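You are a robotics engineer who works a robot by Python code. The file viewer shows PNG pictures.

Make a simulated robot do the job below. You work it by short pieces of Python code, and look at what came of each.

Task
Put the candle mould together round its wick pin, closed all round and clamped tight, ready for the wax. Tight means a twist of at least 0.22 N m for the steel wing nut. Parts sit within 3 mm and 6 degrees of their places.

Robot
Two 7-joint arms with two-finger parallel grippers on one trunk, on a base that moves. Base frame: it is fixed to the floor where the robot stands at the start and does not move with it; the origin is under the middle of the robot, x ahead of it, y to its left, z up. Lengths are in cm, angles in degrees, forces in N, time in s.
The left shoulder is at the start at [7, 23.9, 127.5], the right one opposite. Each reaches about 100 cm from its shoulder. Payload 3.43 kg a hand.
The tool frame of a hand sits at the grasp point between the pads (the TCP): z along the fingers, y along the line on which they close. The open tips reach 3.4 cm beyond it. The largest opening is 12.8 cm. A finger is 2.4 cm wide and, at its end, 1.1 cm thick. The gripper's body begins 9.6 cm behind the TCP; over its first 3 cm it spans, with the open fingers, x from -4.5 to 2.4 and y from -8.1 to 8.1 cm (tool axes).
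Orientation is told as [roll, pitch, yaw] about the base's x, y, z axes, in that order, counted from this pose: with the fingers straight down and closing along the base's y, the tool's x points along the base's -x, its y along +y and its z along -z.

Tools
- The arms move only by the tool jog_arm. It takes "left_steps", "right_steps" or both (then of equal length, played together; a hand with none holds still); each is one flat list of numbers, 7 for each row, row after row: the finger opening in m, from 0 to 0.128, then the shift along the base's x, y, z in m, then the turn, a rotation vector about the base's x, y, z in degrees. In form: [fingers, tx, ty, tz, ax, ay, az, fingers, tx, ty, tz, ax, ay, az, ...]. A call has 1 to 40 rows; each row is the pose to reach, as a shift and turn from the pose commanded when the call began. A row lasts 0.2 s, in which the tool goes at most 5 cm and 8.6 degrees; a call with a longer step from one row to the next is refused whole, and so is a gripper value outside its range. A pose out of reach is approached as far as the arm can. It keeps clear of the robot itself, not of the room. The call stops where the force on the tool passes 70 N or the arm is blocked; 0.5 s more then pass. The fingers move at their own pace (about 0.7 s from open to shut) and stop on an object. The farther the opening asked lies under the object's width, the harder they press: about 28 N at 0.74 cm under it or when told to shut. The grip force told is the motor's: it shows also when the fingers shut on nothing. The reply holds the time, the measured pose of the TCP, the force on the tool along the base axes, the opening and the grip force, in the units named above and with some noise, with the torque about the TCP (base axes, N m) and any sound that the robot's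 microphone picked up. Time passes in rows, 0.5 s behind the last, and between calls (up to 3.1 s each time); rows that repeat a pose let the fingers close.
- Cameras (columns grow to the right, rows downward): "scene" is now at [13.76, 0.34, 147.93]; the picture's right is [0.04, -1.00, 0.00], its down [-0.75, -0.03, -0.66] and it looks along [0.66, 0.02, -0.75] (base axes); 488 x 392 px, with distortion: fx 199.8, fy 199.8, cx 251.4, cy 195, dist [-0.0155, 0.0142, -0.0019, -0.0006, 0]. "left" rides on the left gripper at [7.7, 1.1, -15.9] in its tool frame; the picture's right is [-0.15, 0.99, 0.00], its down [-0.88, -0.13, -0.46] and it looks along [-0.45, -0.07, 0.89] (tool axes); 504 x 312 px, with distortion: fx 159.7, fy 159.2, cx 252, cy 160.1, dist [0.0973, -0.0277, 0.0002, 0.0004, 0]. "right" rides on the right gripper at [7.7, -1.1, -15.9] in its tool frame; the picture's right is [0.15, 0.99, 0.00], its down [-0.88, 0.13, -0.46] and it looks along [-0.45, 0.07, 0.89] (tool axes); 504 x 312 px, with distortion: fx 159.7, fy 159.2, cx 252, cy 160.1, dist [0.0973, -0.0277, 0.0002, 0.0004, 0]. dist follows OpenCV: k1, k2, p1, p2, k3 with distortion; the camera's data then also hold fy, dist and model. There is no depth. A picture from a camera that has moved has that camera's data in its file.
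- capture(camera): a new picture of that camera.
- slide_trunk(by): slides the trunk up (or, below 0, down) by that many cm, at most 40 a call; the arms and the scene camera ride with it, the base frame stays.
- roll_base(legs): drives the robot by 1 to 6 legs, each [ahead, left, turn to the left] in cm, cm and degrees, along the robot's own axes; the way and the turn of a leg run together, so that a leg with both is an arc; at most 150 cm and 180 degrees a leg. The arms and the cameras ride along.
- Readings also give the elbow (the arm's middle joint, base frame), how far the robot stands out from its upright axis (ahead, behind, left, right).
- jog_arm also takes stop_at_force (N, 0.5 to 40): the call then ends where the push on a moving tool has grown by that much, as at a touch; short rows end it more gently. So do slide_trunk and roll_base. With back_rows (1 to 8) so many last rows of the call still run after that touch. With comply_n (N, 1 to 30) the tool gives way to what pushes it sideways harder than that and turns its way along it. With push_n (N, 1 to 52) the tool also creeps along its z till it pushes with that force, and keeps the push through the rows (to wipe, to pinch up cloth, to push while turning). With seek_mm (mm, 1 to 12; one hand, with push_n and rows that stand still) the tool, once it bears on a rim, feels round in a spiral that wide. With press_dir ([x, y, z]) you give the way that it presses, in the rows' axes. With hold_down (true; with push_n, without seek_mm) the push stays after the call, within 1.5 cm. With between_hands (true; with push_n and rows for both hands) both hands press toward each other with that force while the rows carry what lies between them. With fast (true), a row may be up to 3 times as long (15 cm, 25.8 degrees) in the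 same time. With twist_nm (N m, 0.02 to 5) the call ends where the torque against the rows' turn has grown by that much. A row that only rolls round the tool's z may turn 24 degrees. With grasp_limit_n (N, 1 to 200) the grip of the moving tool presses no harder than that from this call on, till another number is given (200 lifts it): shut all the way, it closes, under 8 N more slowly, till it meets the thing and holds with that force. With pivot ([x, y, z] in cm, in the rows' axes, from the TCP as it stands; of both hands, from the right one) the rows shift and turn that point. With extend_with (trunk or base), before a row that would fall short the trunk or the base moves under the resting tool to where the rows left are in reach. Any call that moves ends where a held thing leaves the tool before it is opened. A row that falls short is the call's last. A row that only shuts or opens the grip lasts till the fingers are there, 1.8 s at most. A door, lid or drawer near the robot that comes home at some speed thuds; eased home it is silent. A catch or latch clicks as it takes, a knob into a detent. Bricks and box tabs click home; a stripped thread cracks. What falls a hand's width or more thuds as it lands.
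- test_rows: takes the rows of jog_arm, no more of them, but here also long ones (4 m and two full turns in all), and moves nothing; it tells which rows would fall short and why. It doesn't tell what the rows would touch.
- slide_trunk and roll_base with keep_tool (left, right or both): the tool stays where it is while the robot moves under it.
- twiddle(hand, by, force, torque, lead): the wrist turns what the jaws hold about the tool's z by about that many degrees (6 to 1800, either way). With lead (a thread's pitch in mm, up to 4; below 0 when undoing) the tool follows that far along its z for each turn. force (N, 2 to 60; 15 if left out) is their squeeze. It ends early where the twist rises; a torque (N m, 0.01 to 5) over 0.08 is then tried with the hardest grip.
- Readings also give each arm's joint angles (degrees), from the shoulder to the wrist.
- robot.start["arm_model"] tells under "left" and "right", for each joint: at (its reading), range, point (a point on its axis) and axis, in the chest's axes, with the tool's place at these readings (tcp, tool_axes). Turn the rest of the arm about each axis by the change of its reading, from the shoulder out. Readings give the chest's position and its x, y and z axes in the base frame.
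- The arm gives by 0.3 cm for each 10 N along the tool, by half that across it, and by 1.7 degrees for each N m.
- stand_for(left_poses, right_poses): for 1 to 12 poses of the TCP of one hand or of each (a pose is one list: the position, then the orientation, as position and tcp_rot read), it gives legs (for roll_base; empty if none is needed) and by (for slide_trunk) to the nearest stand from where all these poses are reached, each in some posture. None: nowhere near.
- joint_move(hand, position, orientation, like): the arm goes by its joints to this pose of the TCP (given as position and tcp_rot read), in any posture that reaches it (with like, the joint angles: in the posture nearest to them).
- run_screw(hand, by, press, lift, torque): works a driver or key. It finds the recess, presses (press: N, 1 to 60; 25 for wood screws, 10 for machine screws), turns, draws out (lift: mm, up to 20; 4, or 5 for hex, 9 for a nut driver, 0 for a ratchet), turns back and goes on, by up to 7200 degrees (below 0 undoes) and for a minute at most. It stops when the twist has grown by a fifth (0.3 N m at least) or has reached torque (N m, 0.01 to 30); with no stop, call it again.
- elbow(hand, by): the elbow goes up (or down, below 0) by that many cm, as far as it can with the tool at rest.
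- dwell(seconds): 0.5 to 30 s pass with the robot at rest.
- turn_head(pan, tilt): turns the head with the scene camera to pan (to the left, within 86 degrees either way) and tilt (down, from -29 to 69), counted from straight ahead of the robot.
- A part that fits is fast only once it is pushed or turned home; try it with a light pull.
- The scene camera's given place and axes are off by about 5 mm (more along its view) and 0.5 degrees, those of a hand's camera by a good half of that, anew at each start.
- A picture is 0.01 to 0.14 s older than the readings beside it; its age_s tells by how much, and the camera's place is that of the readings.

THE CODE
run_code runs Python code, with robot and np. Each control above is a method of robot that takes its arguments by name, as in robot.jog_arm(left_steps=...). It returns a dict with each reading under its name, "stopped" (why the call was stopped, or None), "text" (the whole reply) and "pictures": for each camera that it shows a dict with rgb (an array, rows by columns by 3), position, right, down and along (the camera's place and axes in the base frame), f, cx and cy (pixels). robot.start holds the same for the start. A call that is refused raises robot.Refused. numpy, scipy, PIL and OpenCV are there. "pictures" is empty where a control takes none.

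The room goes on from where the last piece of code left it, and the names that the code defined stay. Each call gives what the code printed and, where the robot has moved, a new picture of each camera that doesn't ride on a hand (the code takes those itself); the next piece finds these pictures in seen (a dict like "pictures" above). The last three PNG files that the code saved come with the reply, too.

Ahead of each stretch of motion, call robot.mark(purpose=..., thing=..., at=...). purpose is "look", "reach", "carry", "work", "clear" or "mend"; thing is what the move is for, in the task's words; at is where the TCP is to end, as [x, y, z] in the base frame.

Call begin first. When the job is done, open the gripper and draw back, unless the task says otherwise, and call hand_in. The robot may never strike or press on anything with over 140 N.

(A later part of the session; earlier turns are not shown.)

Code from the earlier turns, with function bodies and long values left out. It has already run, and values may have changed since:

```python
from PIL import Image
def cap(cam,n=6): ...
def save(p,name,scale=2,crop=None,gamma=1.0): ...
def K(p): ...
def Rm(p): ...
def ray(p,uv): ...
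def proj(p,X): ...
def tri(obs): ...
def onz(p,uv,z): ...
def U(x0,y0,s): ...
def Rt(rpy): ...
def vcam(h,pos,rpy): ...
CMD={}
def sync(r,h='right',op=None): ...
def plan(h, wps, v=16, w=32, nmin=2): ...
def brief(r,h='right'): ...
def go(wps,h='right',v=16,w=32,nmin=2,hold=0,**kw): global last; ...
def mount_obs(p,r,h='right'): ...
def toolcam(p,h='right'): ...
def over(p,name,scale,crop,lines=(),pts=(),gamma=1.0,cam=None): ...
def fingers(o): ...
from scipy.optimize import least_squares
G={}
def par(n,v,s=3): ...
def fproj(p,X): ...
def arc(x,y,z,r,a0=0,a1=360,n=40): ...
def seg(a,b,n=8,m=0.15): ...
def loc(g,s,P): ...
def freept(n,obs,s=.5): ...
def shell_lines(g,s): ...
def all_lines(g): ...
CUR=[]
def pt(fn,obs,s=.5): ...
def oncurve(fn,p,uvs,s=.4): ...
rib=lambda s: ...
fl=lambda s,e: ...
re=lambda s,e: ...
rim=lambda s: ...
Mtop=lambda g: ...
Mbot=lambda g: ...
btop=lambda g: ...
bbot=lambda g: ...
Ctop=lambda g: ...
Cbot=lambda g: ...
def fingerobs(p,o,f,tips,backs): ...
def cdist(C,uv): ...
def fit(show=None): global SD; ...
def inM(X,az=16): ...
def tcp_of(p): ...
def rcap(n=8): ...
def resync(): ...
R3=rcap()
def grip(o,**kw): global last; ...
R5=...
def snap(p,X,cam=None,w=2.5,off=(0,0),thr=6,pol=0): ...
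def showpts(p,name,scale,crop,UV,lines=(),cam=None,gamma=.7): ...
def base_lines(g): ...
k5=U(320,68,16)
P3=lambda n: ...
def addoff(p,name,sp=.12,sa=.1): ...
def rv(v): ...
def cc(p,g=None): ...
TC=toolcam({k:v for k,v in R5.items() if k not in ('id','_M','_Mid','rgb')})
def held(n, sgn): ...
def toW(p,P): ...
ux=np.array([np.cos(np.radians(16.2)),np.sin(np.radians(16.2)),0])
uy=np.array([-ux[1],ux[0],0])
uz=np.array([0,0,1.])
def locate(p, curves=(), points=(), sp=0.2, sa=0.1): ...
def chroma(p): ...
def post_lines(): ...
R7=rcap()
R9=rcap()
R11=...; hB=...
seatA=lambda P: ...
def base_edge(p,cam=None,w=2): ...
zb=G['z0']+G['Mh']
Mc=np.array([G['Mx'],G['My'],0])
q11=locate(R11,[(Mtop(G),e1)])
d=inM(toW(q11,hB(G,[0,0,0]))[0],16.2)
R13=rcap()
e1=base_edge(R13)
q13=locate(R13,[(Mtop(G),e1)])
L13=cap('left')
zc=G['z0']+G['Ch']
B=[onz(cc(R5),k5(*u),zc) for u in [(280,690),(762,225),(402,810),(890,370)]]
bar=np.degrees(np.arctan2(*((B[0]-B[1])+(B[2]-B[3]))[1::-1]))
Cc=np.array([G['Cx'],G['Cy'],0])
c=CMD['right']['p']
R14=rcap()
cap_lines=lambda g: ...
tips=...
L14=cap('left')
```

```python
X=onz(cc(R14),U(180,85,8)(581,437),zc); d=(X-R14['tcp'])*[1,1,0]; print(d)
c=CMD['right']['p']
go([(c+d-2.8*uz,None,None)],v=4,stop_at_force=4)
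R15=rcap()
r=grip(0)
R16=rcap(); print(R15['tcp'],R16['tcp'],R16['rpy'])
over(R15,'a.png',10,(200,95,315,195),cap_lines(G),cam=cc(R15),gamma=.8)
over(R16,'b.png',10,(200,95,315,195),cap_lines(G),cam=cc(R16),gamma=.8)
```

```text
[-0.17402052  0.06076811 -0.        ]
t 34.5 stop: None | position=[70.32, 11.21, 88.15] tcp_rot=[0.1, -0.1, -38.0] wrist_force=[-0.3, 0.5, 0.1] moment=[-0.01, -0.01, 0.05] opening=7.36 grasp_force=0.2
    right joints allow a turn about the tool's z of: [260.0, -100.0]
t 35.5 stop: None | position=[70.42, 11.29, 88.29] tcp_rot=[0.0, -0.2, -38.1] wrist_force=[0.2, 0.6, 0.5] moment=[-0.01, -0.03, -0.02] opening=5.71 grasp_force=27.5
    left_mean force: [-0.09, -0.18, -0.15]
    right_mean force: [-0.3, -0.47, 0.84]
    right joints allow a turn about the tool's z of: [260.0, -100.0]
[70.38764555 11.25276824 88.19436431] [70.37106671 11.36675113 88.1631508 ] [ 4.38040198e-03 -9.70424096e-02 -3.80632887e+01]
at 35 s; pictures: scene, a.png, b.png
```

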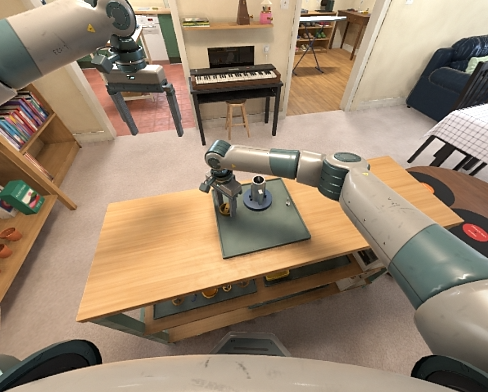

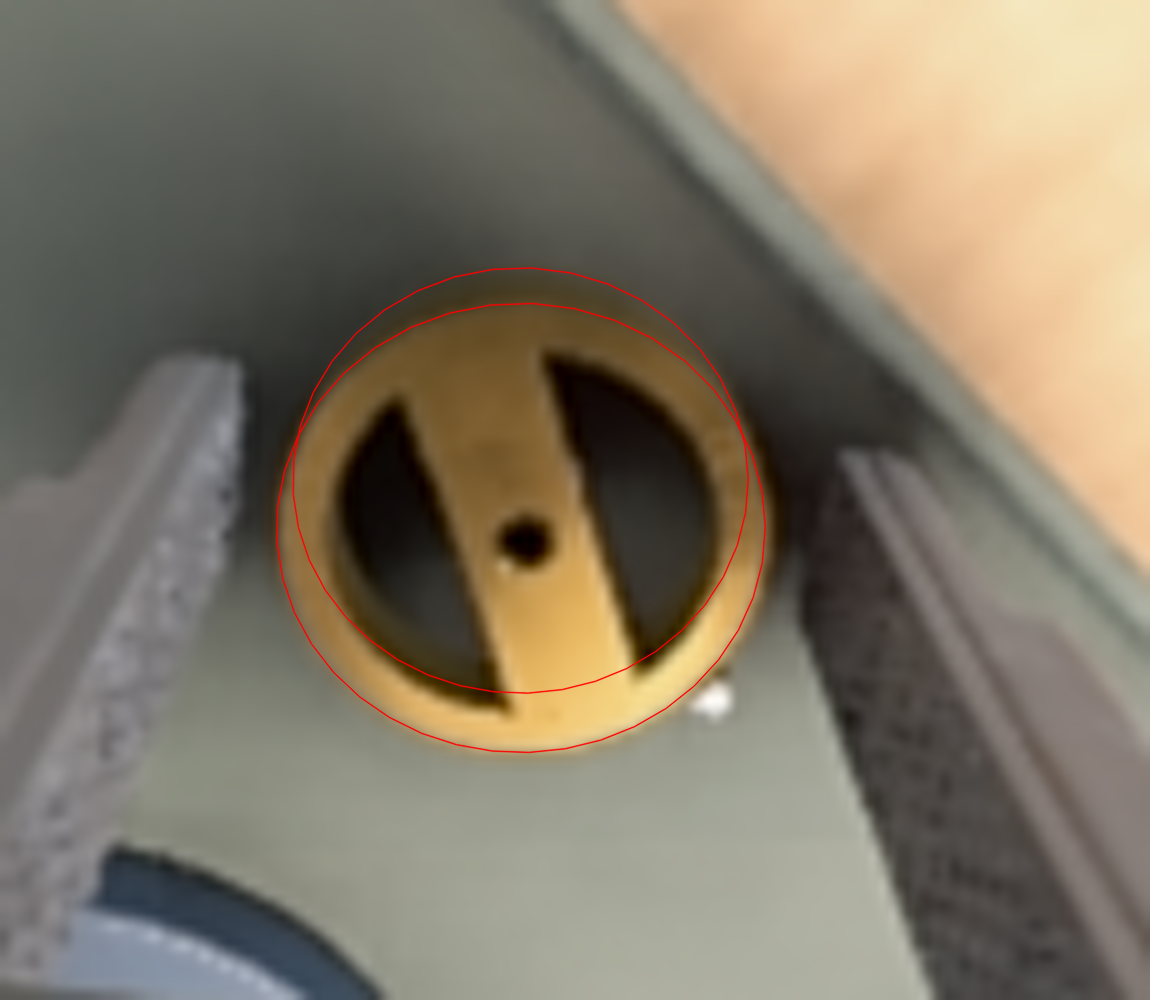

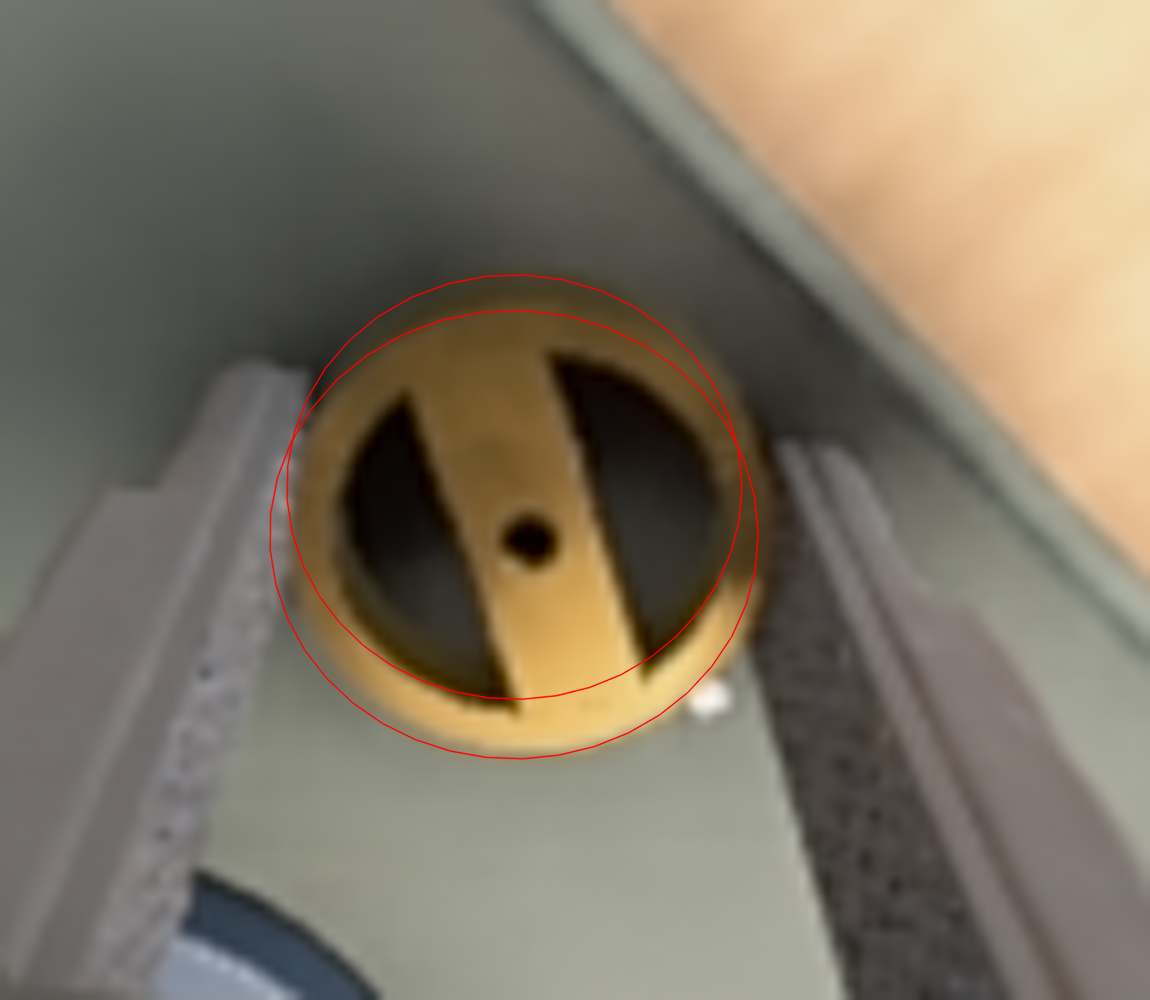

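```python
robot.mark(purpose='carry',thing='top ring of the candle mould',at=[round(Mc[0],1),round(Mc[1],1),98.7])
c=CMD['right']['p']
go([(c+3*uz,None,None),([71.8,8.3,99.5],[0,0,-27],None),([75.3,1.5,103.0],[0,0,-12],None),(Mc+101.7*uz,[0,0,-7.7],None)],v=11)
R17=rcap(); print(R17['tcp'],R17['rpy'])
def mould_lines():
    z=G['z0']+G['Mh']+G['H']; return [arc(G['Mx'],G['My'],z,G['Ri']),arc(G['Mx'],G['My'],z,G['Ro']),arc(G['Mx'],G['My'],G['z0']+G['ph'],.3)]+base_lines(G)[:1]
over(R17,'a.png',10,(200,85,315,185),mould_lines(),cam=cc(R17),gamma=.7); save(R17,'b.png',16,(218,113,288,178),gamma=.6)
L17=cap('left'); save(L17,'c.png',14,(85,100,170,160),gamma=.8)
```

```text
t 38.5 stop: None | position=[76.71, -0.62, 101.71] tcp_rot=[-0.2, 0.1, -7.9] wrist_force=[-0.3, 0.1, -1.8] moment=[-0.03, -0.04, 0.02] opening=5.71 grasp_force=28.0
    right joints allow a turn about the tool's z of: [280.0, -60.0]
[ 76.65678328  -0.69654642 101.71235175] [-0.32398925  0.01125828 -7.89155461]
at 38 s; pictures: scene, a.png, b.png, c.png
```

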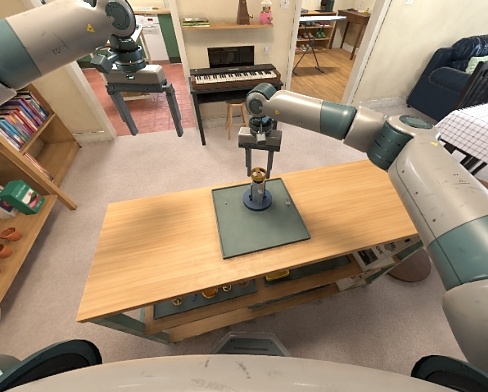

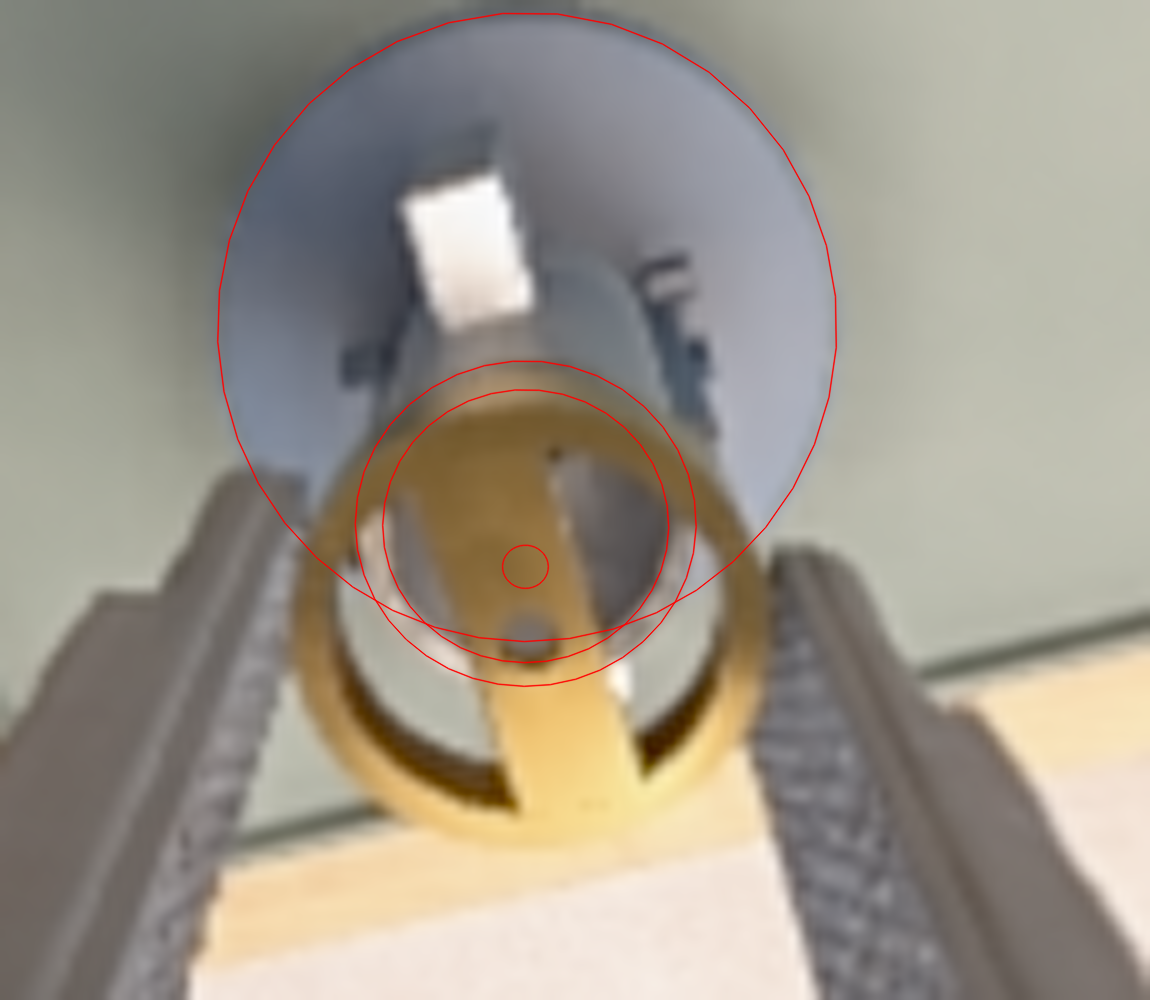

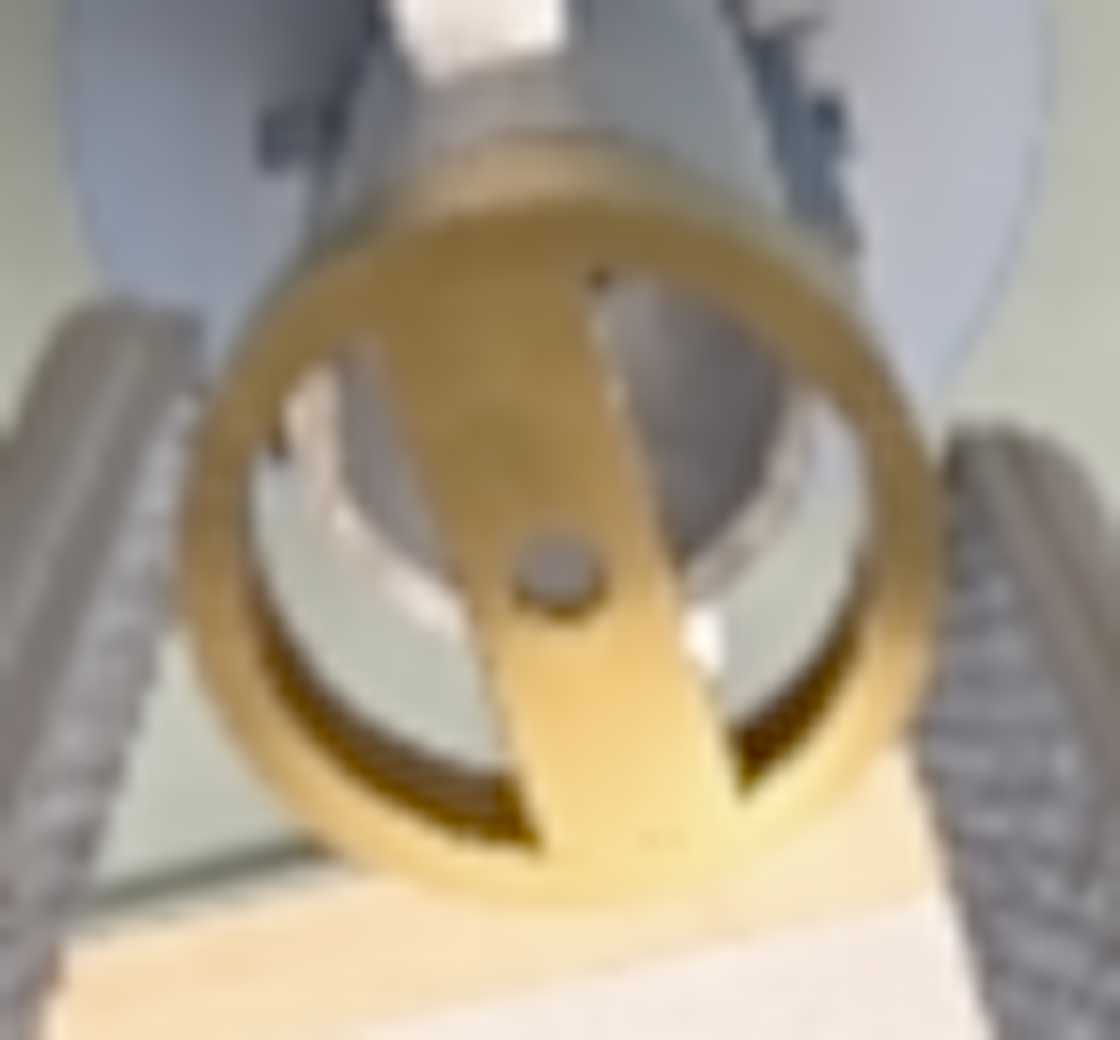

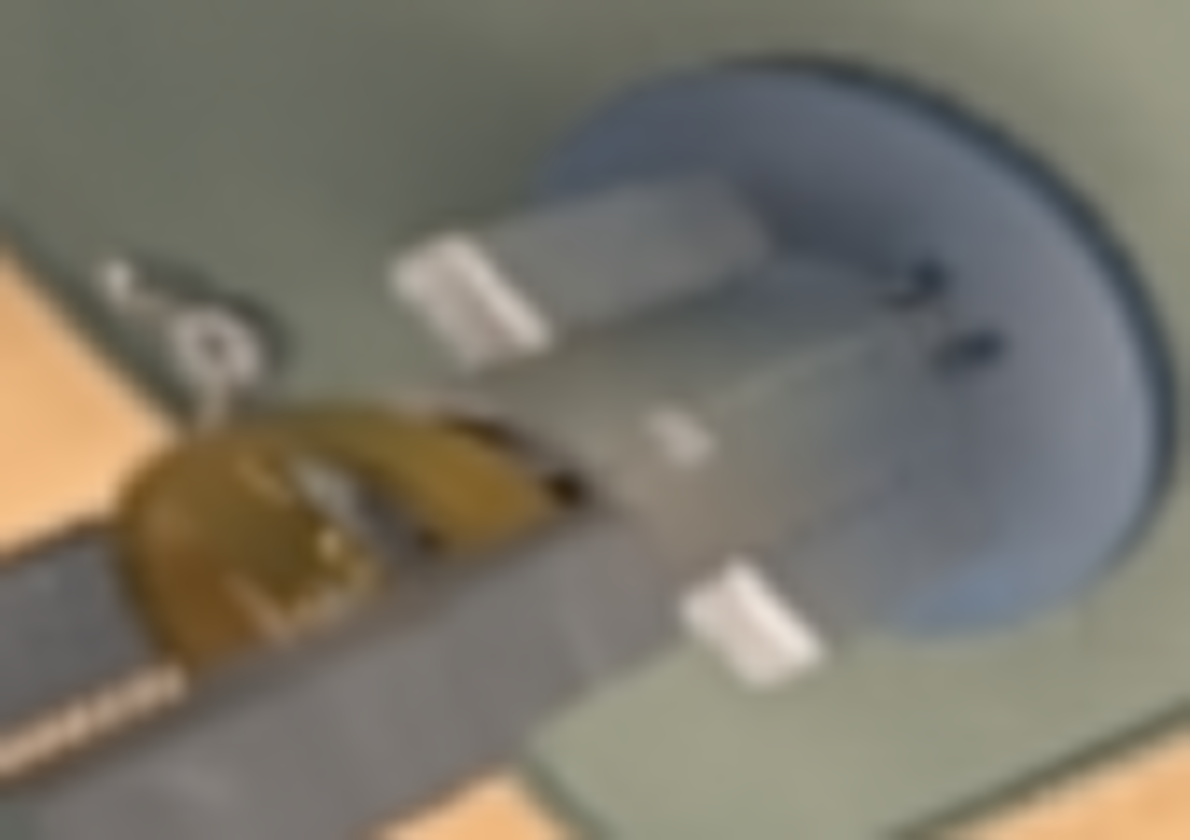

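```python
zt=zb+G['H']
def mould_loc(p,w=2.5,rimw=1.6):
    e1=snap(chroma(p),arc(G['Mx'],G['My'],zb,G['MR'],55,310,50),w=w,thr=3)
    q=locate(p,[(Mtop(G),e1)])
    ei=[snap(p,arc(G['Mx'],G['My'],zt,G['Ri'],a,b,6),cam=q,w=rimw) for a,b in ((45,85),(280,325))]
    eo=[snap(p,arc(G['Mx'],G['My'],zt,G['Ro'],a,b,6),cam=q,w=rimw) for a,b in ((45,85),(280,325))]
    ei=[x for x in ei if len(x)];eo=[x for x in eo if len(x)]
    q=locate(p,[(Mtop(G),e1)]+[(arc(G['Mx'],G['My'],zt,G['Ri'],n=90),x) for x in ei]+[(arc(G['Mx'],G['My'],zt,G['Ro'],n=90),x) for x in eo])
    return q,[e1]+ei+eo
q17,E=mould_loc(R17)
tcam=cc(TC)
hole=onz(tcam,U(200,95,10)(530,540),2.15); print('hole in tool',hole, onz(tcam,U(218,113,16)(560,578),2.15))
ec=np.vstack([snap(R17,arc(hole[0],hole[1],2.15,2.95,a,b,10),cam=tcam,w=1.5) for a,b in ((-50,50),(110,250))])
s=least_squares(lambda x:cdist(fproj(tcam,arc(x[0],x[1],2.15,x[2],n=90)),ec),[0,0,3],loss='soft_l1',f_scale=.4); print(s.x)
for z in (2.15,3.65):
    X=toW(q17,[hole[0],hole[1],z])[0]; print(X.round(2),(X-Mc).round(2))
showpts(R17,'a.png',10,(200,80,315,185),E+[ec],mould_lines()+[toW(q17,arc(s.x[0],s.x[1],z,s.x[2])) for z in (2.15,3.65)],cam=q17)
```

```text
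pose err [ 0.09 -0.01 -0.03 -0.01 -0.01 -0.  ] rms 0.55 tcp [ 76.75  -0.71 101.69] [-0.33 -0.   -7.89]
pose err [ 0.07 -0.03 -0.09  0.01 -0.04 -0.  ] rms 0.65 tcp [ 76.74  -0.72 101.62] [-0.3  -0.02 -7.89]
hole in tool [-0.03458138 -0.00554787  2.15      ] [-0.04870262 -0.00572844  2.15      ]
[-6.94388748e-02 -7.24647273e-04  2.92337311e+00]
[76.77 -0.74 99.47] [2.700e-01 5.000e-02 9.947e+01]
[76.77 -0.75 97.97] [2.700e-01 4.000e-02 9.797e+01]
at 38 s; pictures: a.png
```

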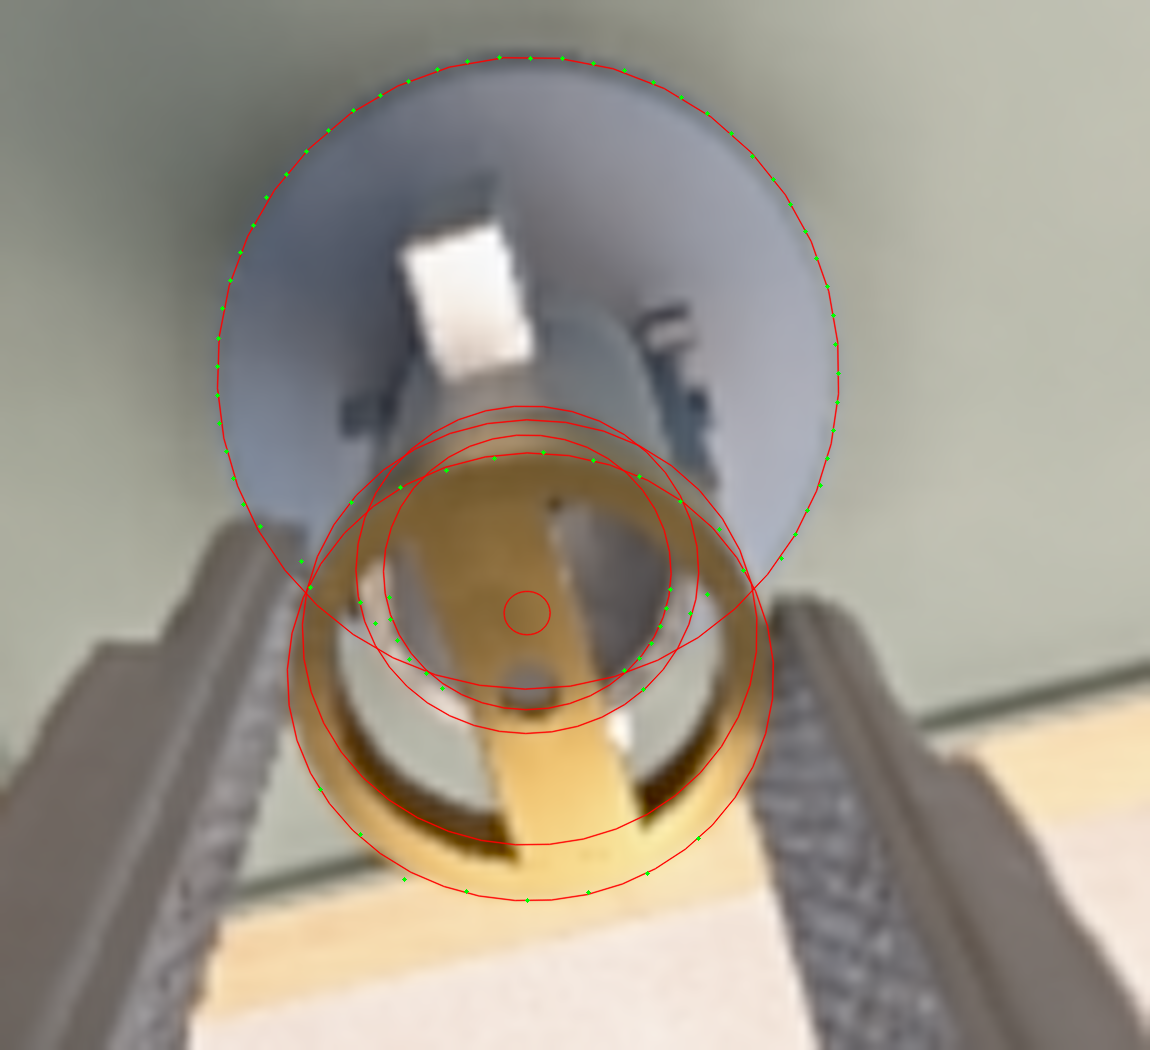

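```python
hole=np.array([-0.05,0,2.15])
c=CMD['right']['p']
go([(c+[-0.28,-0.06,-1.4],[0.15,0,-7.6],None)],v=2.5,stop_at_force=3)
R18=rcap(); q18,E=mould_loc(R18)
for z in (2.15,3.65):
    X=toW(q18,[hole[0],hole[1],z])[0]; print(X.round(2),(X-Mc).round(2)[:2])
showpts(R18,'a.png',10,(200,80,315,185),E,mould_lines(),cam=q18); save(R18,'b.png',16,(218,113,288,178),gamma=.6)
```

```text
t 39.9 stop: None | position=[76.33, -0.84, 100.2] tcp_rot=[0.3, 0.2, -7.9] wrist_force=[0.0, 0.1, -0.3] moment=[-0.01, 0.01, 0.01] opening=5.71 grasp_force=28.1
    right joints allow a turn about the tool's z of: [280.0, -60.0]
pose err [ 0.09 -0.16 -0.1  -0.02 -0.01 -0.  ] rms 0.98 tcp [ 76.47  -0.87 100.21] [ 0.21  0.11 -7.95]
pose err [ 0.05 -0.21 -0.28  0.07 -0.07 -0.01] rms 1.06 tcp [ 76.44  -0.9  100.04] [ 0.31  0.06 -7.95]
[76.49 -0.9  97.89] [-0.01 -0.11]
[76.49 -0.89 96.39] [-0.01 -0.1 ]
at 40 s; pictures: scene, a.png, b.png
```

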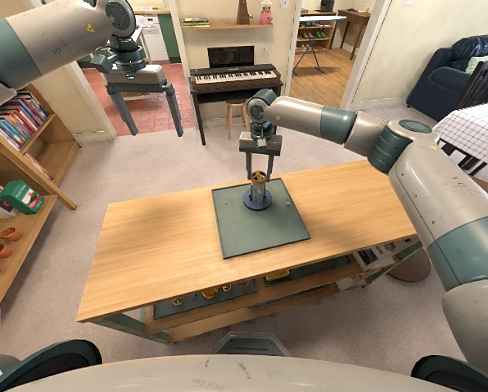

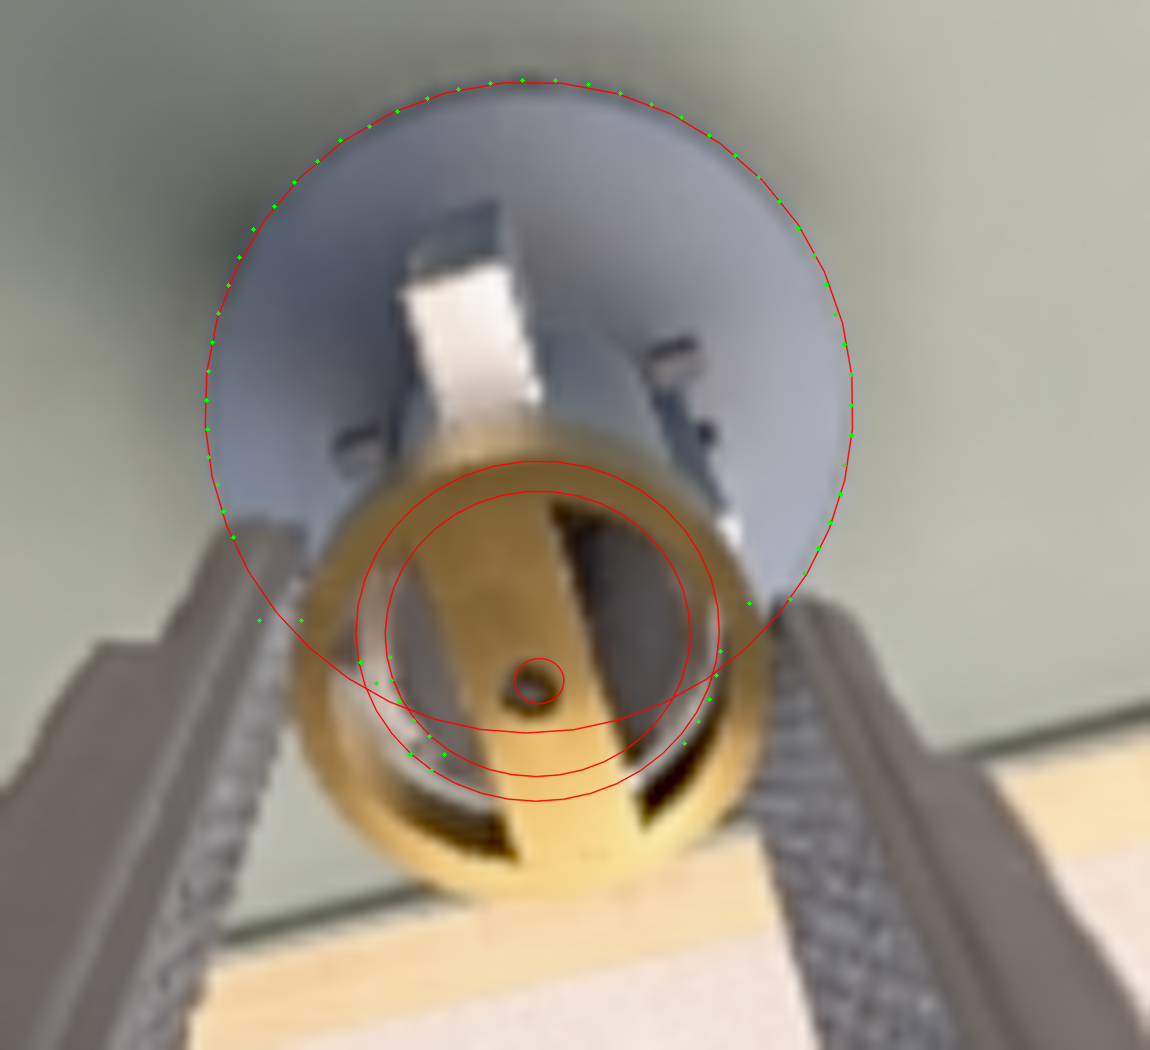

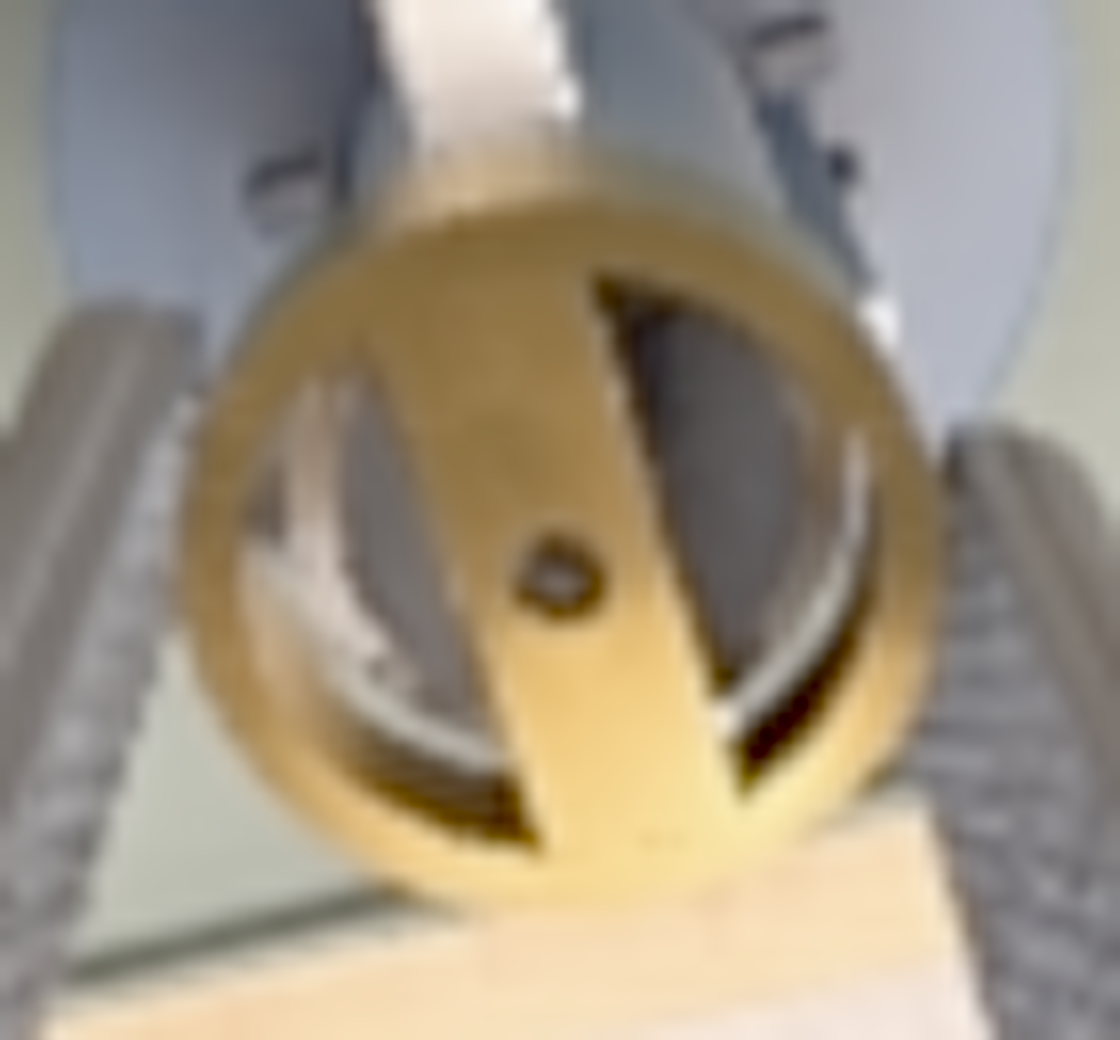

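```python
c=CMD['right']['p']
go([(c+[0.0,0.06,-0.15],None,None),(c+[0.0,0.06,-2.0],None,None)],v=1.2,stop_at_force=5)
R19=rcap()
def base_loc(p,a0=70,a1=295):
    e1=snap(chroma(p),arc(G['Mx'],G['My'],zb,G['MR'],a0,a1,50),w=2.5,thr=3); return locate(p,[(Mtop(G),e1)]),[e1]
q19,E=base_loc(R19)
for z in (2.15,3.65):
    X=toW(q19,[hole[0],hole[1],z])[0]; print(X.round(2),(X-Mc).round(2)[:2])
showpts(R19,'a.png',10,(200,80,315,185),E,mould_lines(),cam=q19); save(R19,'b.png',16,(218,113,288,178),gamma=.6)
L19=cap('left'); save(L19,'c.png',14,(85,100,170,160),gamma=.8)
```

```text
t 42.6 stop: stopped in row 11 (right hand): the force on the tool changed by as much as was asked; the commanded pose now lies on the row's line, as far along as the tool got | position=[76.32, -0.68, 98.69] tcp_rot=[0.2, -0.1, -7.9] wrist_force=[1.2, -0.4, 0.4] moment=[0.02, -0.06, 0.03] opening=5.71 grasp_force=28.2
    right joints allow a turn about the tool's z of: [290.0, -60.0]
    stopped in row 11 (right hand): the force on the tool changed by as much as was asked; the commanded pose now lies on the row's line, as far along as the tool got
pose err [ 0.08 -0.12 -0.17 -0.01 -0.   -0.  ] rms 0.54 tcp [76.49 -0.8  98.63] [ 0.21 -0.12 -7.89]
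[76.54 -0.8  96.48] [ 0.04 -0.01]
[76.54 -0.79 94.98] [ 0.04 -0.01]
at 43 s; pictures: scene, a.png, b.png, c.png
```

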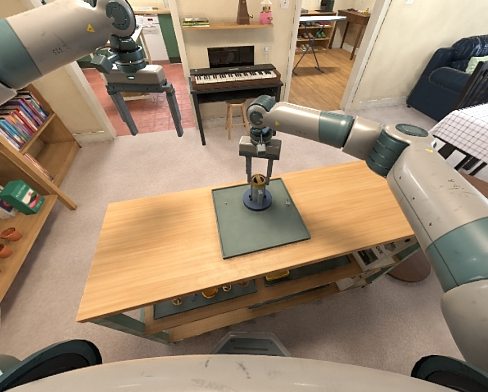

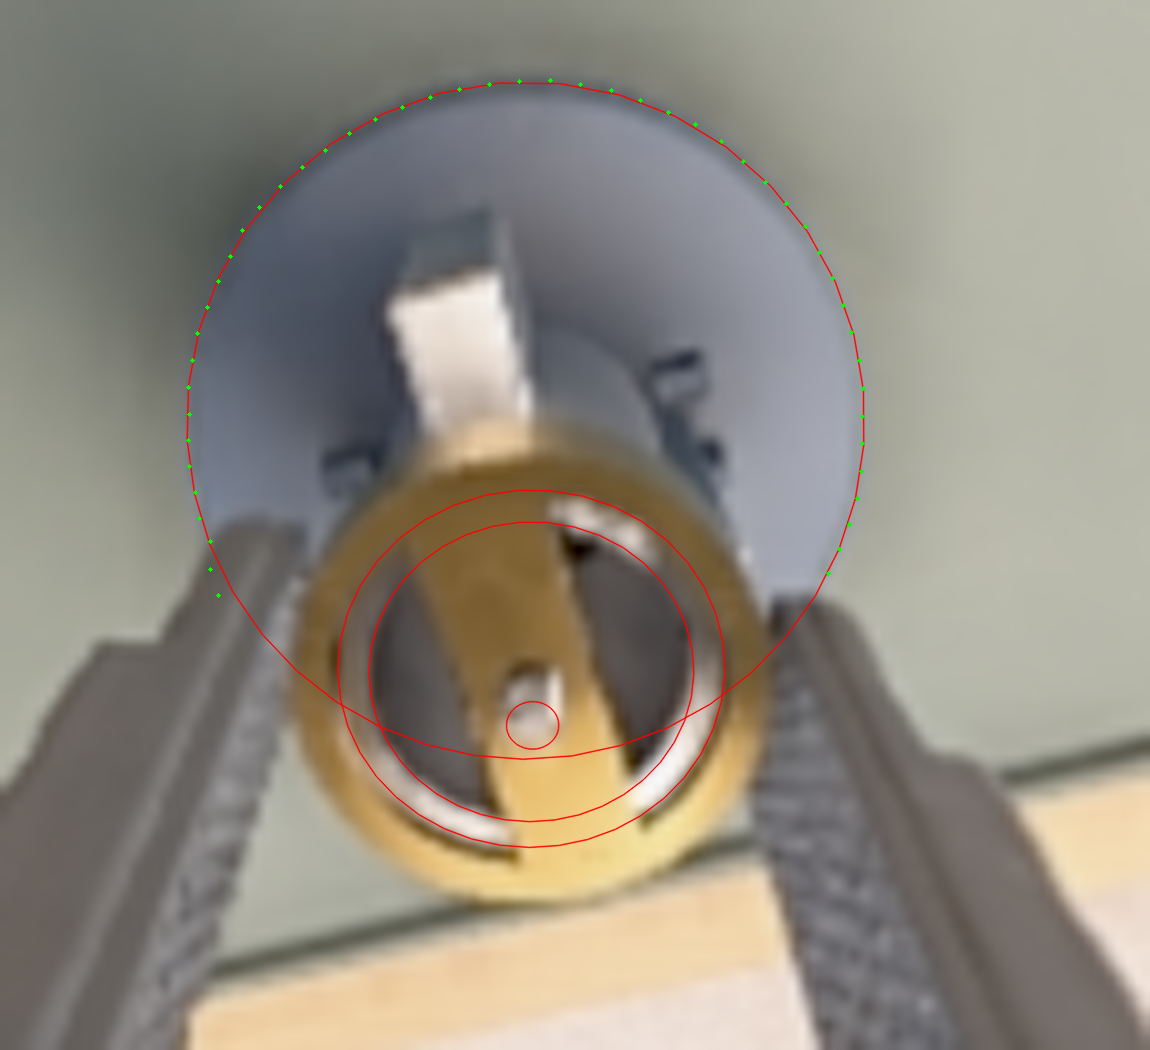

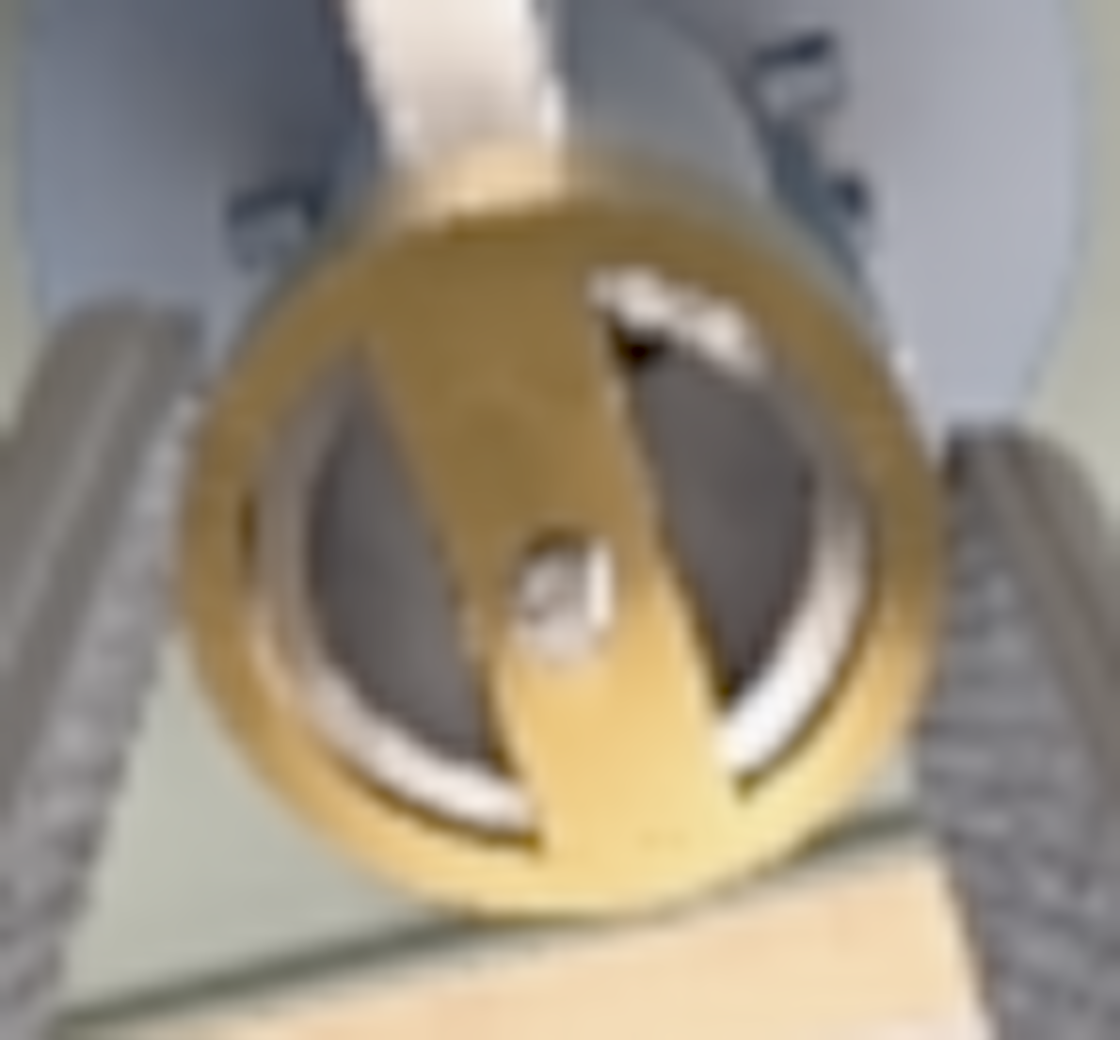

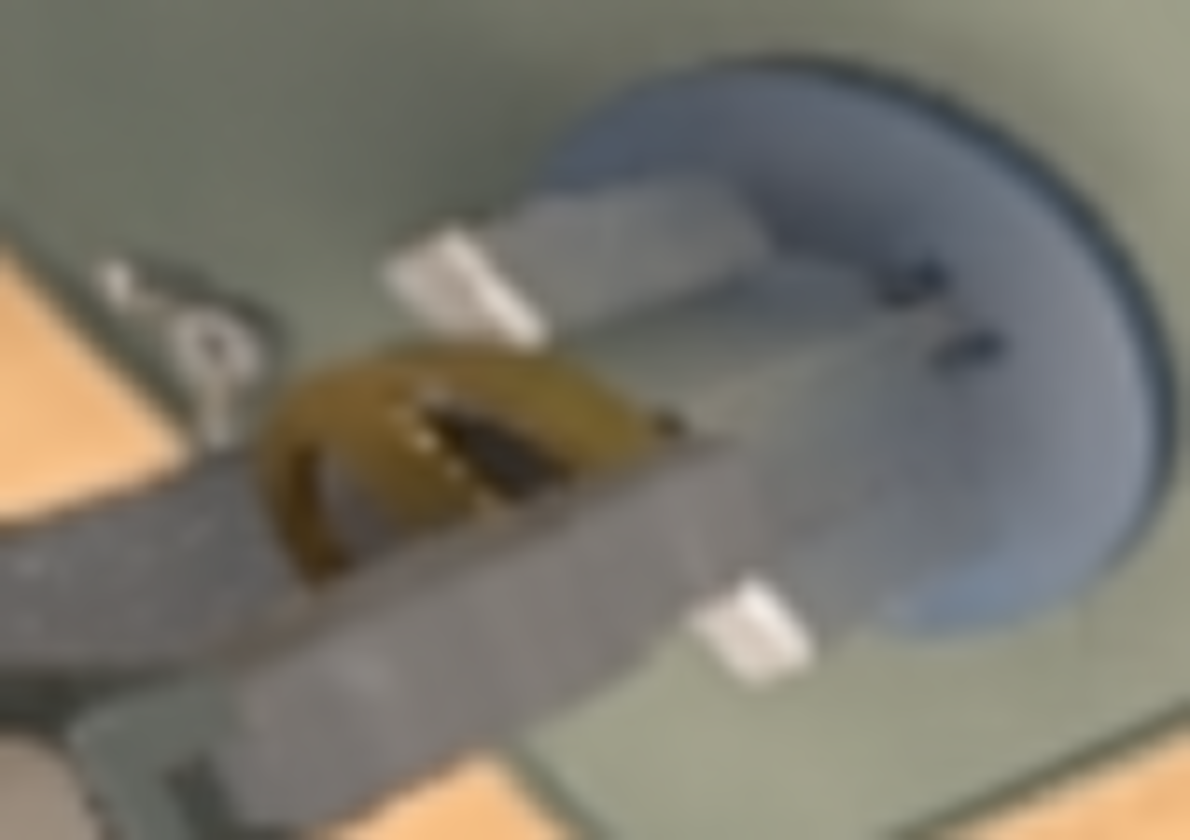

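```python
Nc=np.array([G['N0'],G['N1'],G['z0']]); naz=np.degrees(np.arctan2(G['W21']-G['W11'],G['W20']-G['W10'])); print(Nc,naz,G['N2']-G['z0'],G['W12']-G['z0'],G['W22']-G['z0'])
def nut_lines(f,hh=.95,hr=.85,wt=.22):
    prof=[(.65,hh),(1.3,2.0),(1.95,2.0),(1.95,1.1),(hr,0.1)]
    L=[arc(0,0,hh,hr),arc(0,0,0,hr),arc(0,0,hh,.3)]
    for s in (1,-1):
        for t in (wt,-wt): L.append(np.array([[s*r,t,z] for r,z in prof]))
    return [f(l) for l in L]
nf=lambda P:P@rv([0,0,naz]).T+Nc
ims=[]
for p in (R7,R13,R3):
    q=cc(p) if 'id' in p else q13
    u=np.round(fproj(q,Nc+uz)[0]).astype(int); cr=(u[0]-28,max(u[1]-32,0),u[0]+28,max(u[1]-32,0)+64)
    ims.append(np.vstack([over(p,None,9,cr,cam=q,gamma=.7),over(p,None,9,cr,nut_lines(nf),cam=q,gamma=.7)]))
Image.fromarray(np.hstack(ims)).save('a.png')
print([(n,round(G[n],2)) for n in G if n.startswith('t_')])
```

```text
[ 74.49833542 -13.09044794  84.53930367] 1.8493708928411237 1.0529475269595423 2.054832803192781 2.1827211358200174
[('t_nl0', np.float64(50.65)), ('t_nl1', np.float64(10.19)), ('t_nl2', np.float64(85.15)), ('t_nr0', np.float64(59.34)), ('t_nr1', np.float64(-19.97)), ('t_nr2', np.float64(85.25)), ('t_fl0', np.float64(80.72)), ('t_fl1', np.float64(19.07)), ('t_fl2', np.float64(85.43)), ('t_fr0', np.float64(89.93)), ('t_fr1', np.float64(-11.46)), ('t_fr2', np.float64(85.03))]
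at 43 s; pictures: a.png
```

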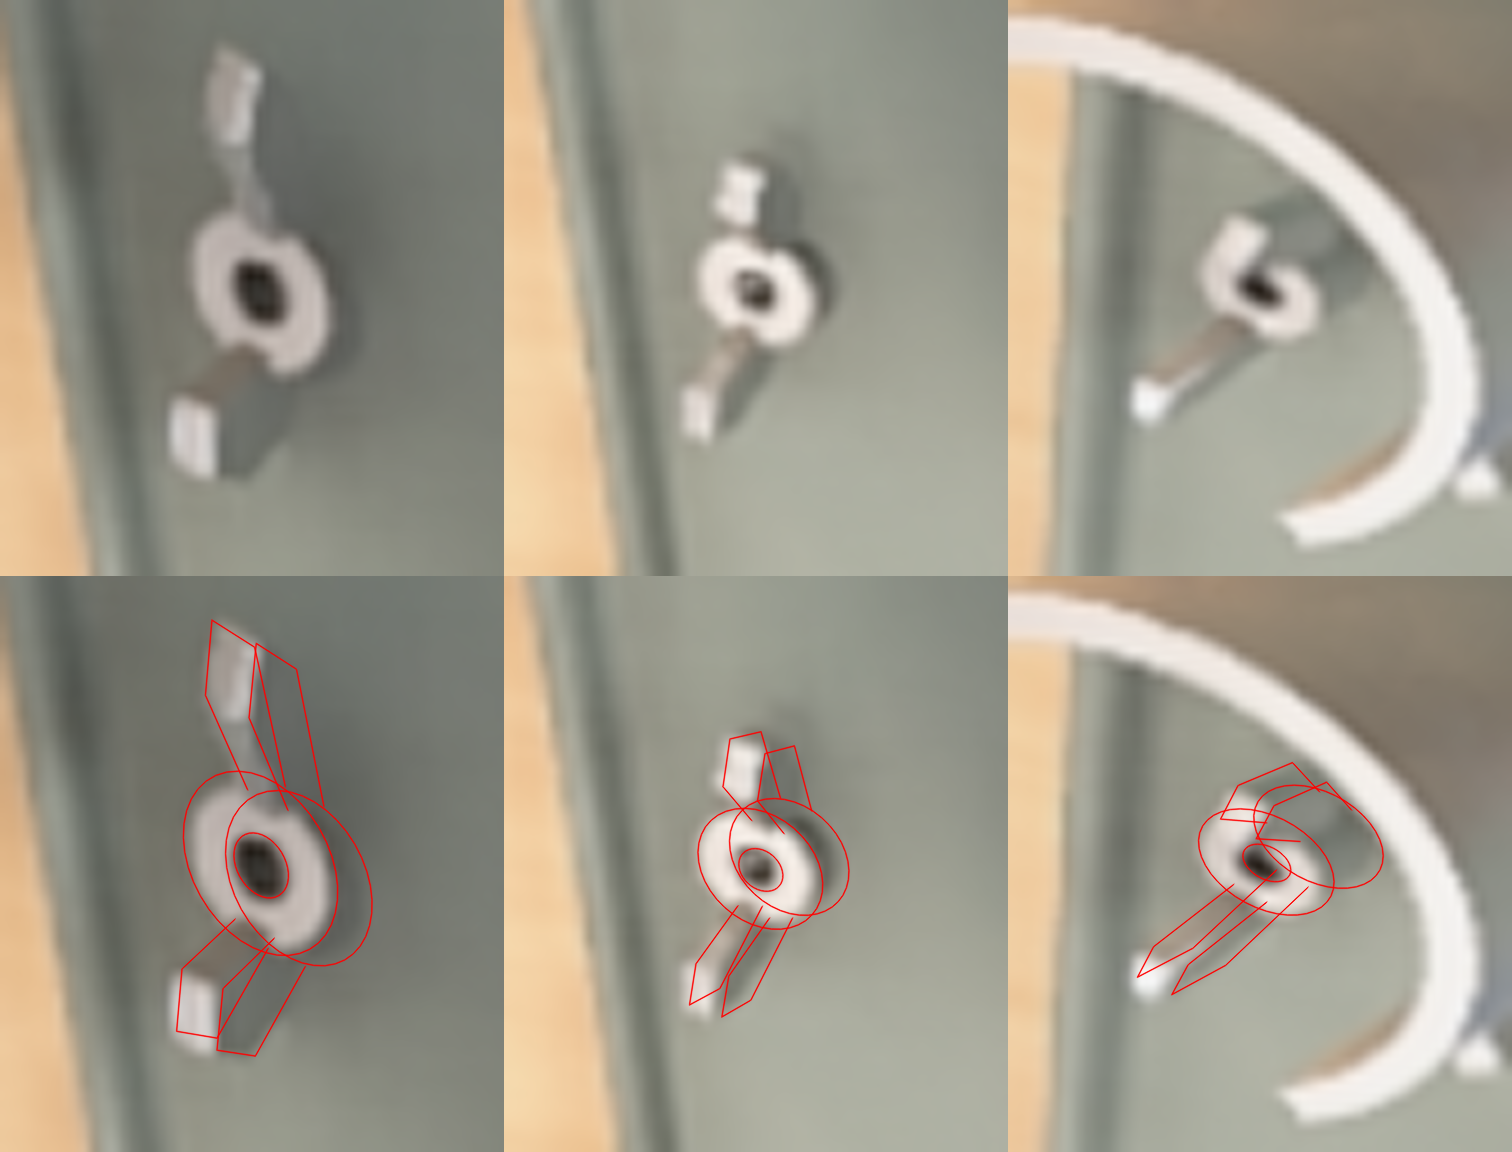

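```python
CMD['right'].update(p=np.array([76.47,-0.8,98.65]),rpy=np.array([0.2,-0.05,-7.9]))
robot.mark(purpose='clear',thing='top ring of the candle mould',at=[76.5,-0.8,102.3])
grip(7.2)
R20=rcap(); save(R20,'a.png',10,(200,80,315,185),gamma=.7)
robot.mark(purpose='reach',thing='steel wing nut',at=[round(Nc[0],1),round(Nc[1],1),88.9])
yN=naz-90
go([([76.47,-0.8,101.8],[0,0,-9],None),([75.8,-5.5,102.8],[0,0,-35],6.2),([74.7,-12,98.5],[0,0,-75],5.4),([Nc[0],Nc[1],91.3],[0,0,yN],5.2)],v=11,w=37)
R21=rcap(); print(R21['tcp'],R21['rpy'])
nf=lambda P:P@rv([0,0,naz]).T+Nc+.1*uz
over(R21,'b.png',12,(205,100,305,180),nut_lines(nf,hr=.77),cam=cc(R21),gamma=.7); save(R21,'c.png',3)
```

```text
t 43.1 stop: None | position=[76.26, -0.74, 98.77] tcp_rot=[0.1, -0.1, -7.9] wrist_force=[0.7, -0.5, -0.2] moment=[-0.01, 0.02, 0.03] opening=7.25 grasp_force=0.1
    left_mean force: [0.25, 0.64, -0.07]
    right_mean force: [0.74, 0.28, 0.19]
    right joints allow a turn about the tool's z of: [290.0, -60.0]
t 47.1 stop: None | position=[74.37, -13.12, 91.47] tcp_rot=[0.2, -0.1, -88.1] wrist_force=[0.0, 0.4, 0.6] moment=[-0.03, -0.03, 0.01] opening=5.31 grasp_force=0.0
    right joints allow a turn about the tool's z of: [210.0, -140.0]
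[ 74.37588426 -12.94130904  91.50474755] [  0.14138351  -0.08848695 -88.09114597]
at 47 s; pictures: scene, a.png, b.png, c.png
```

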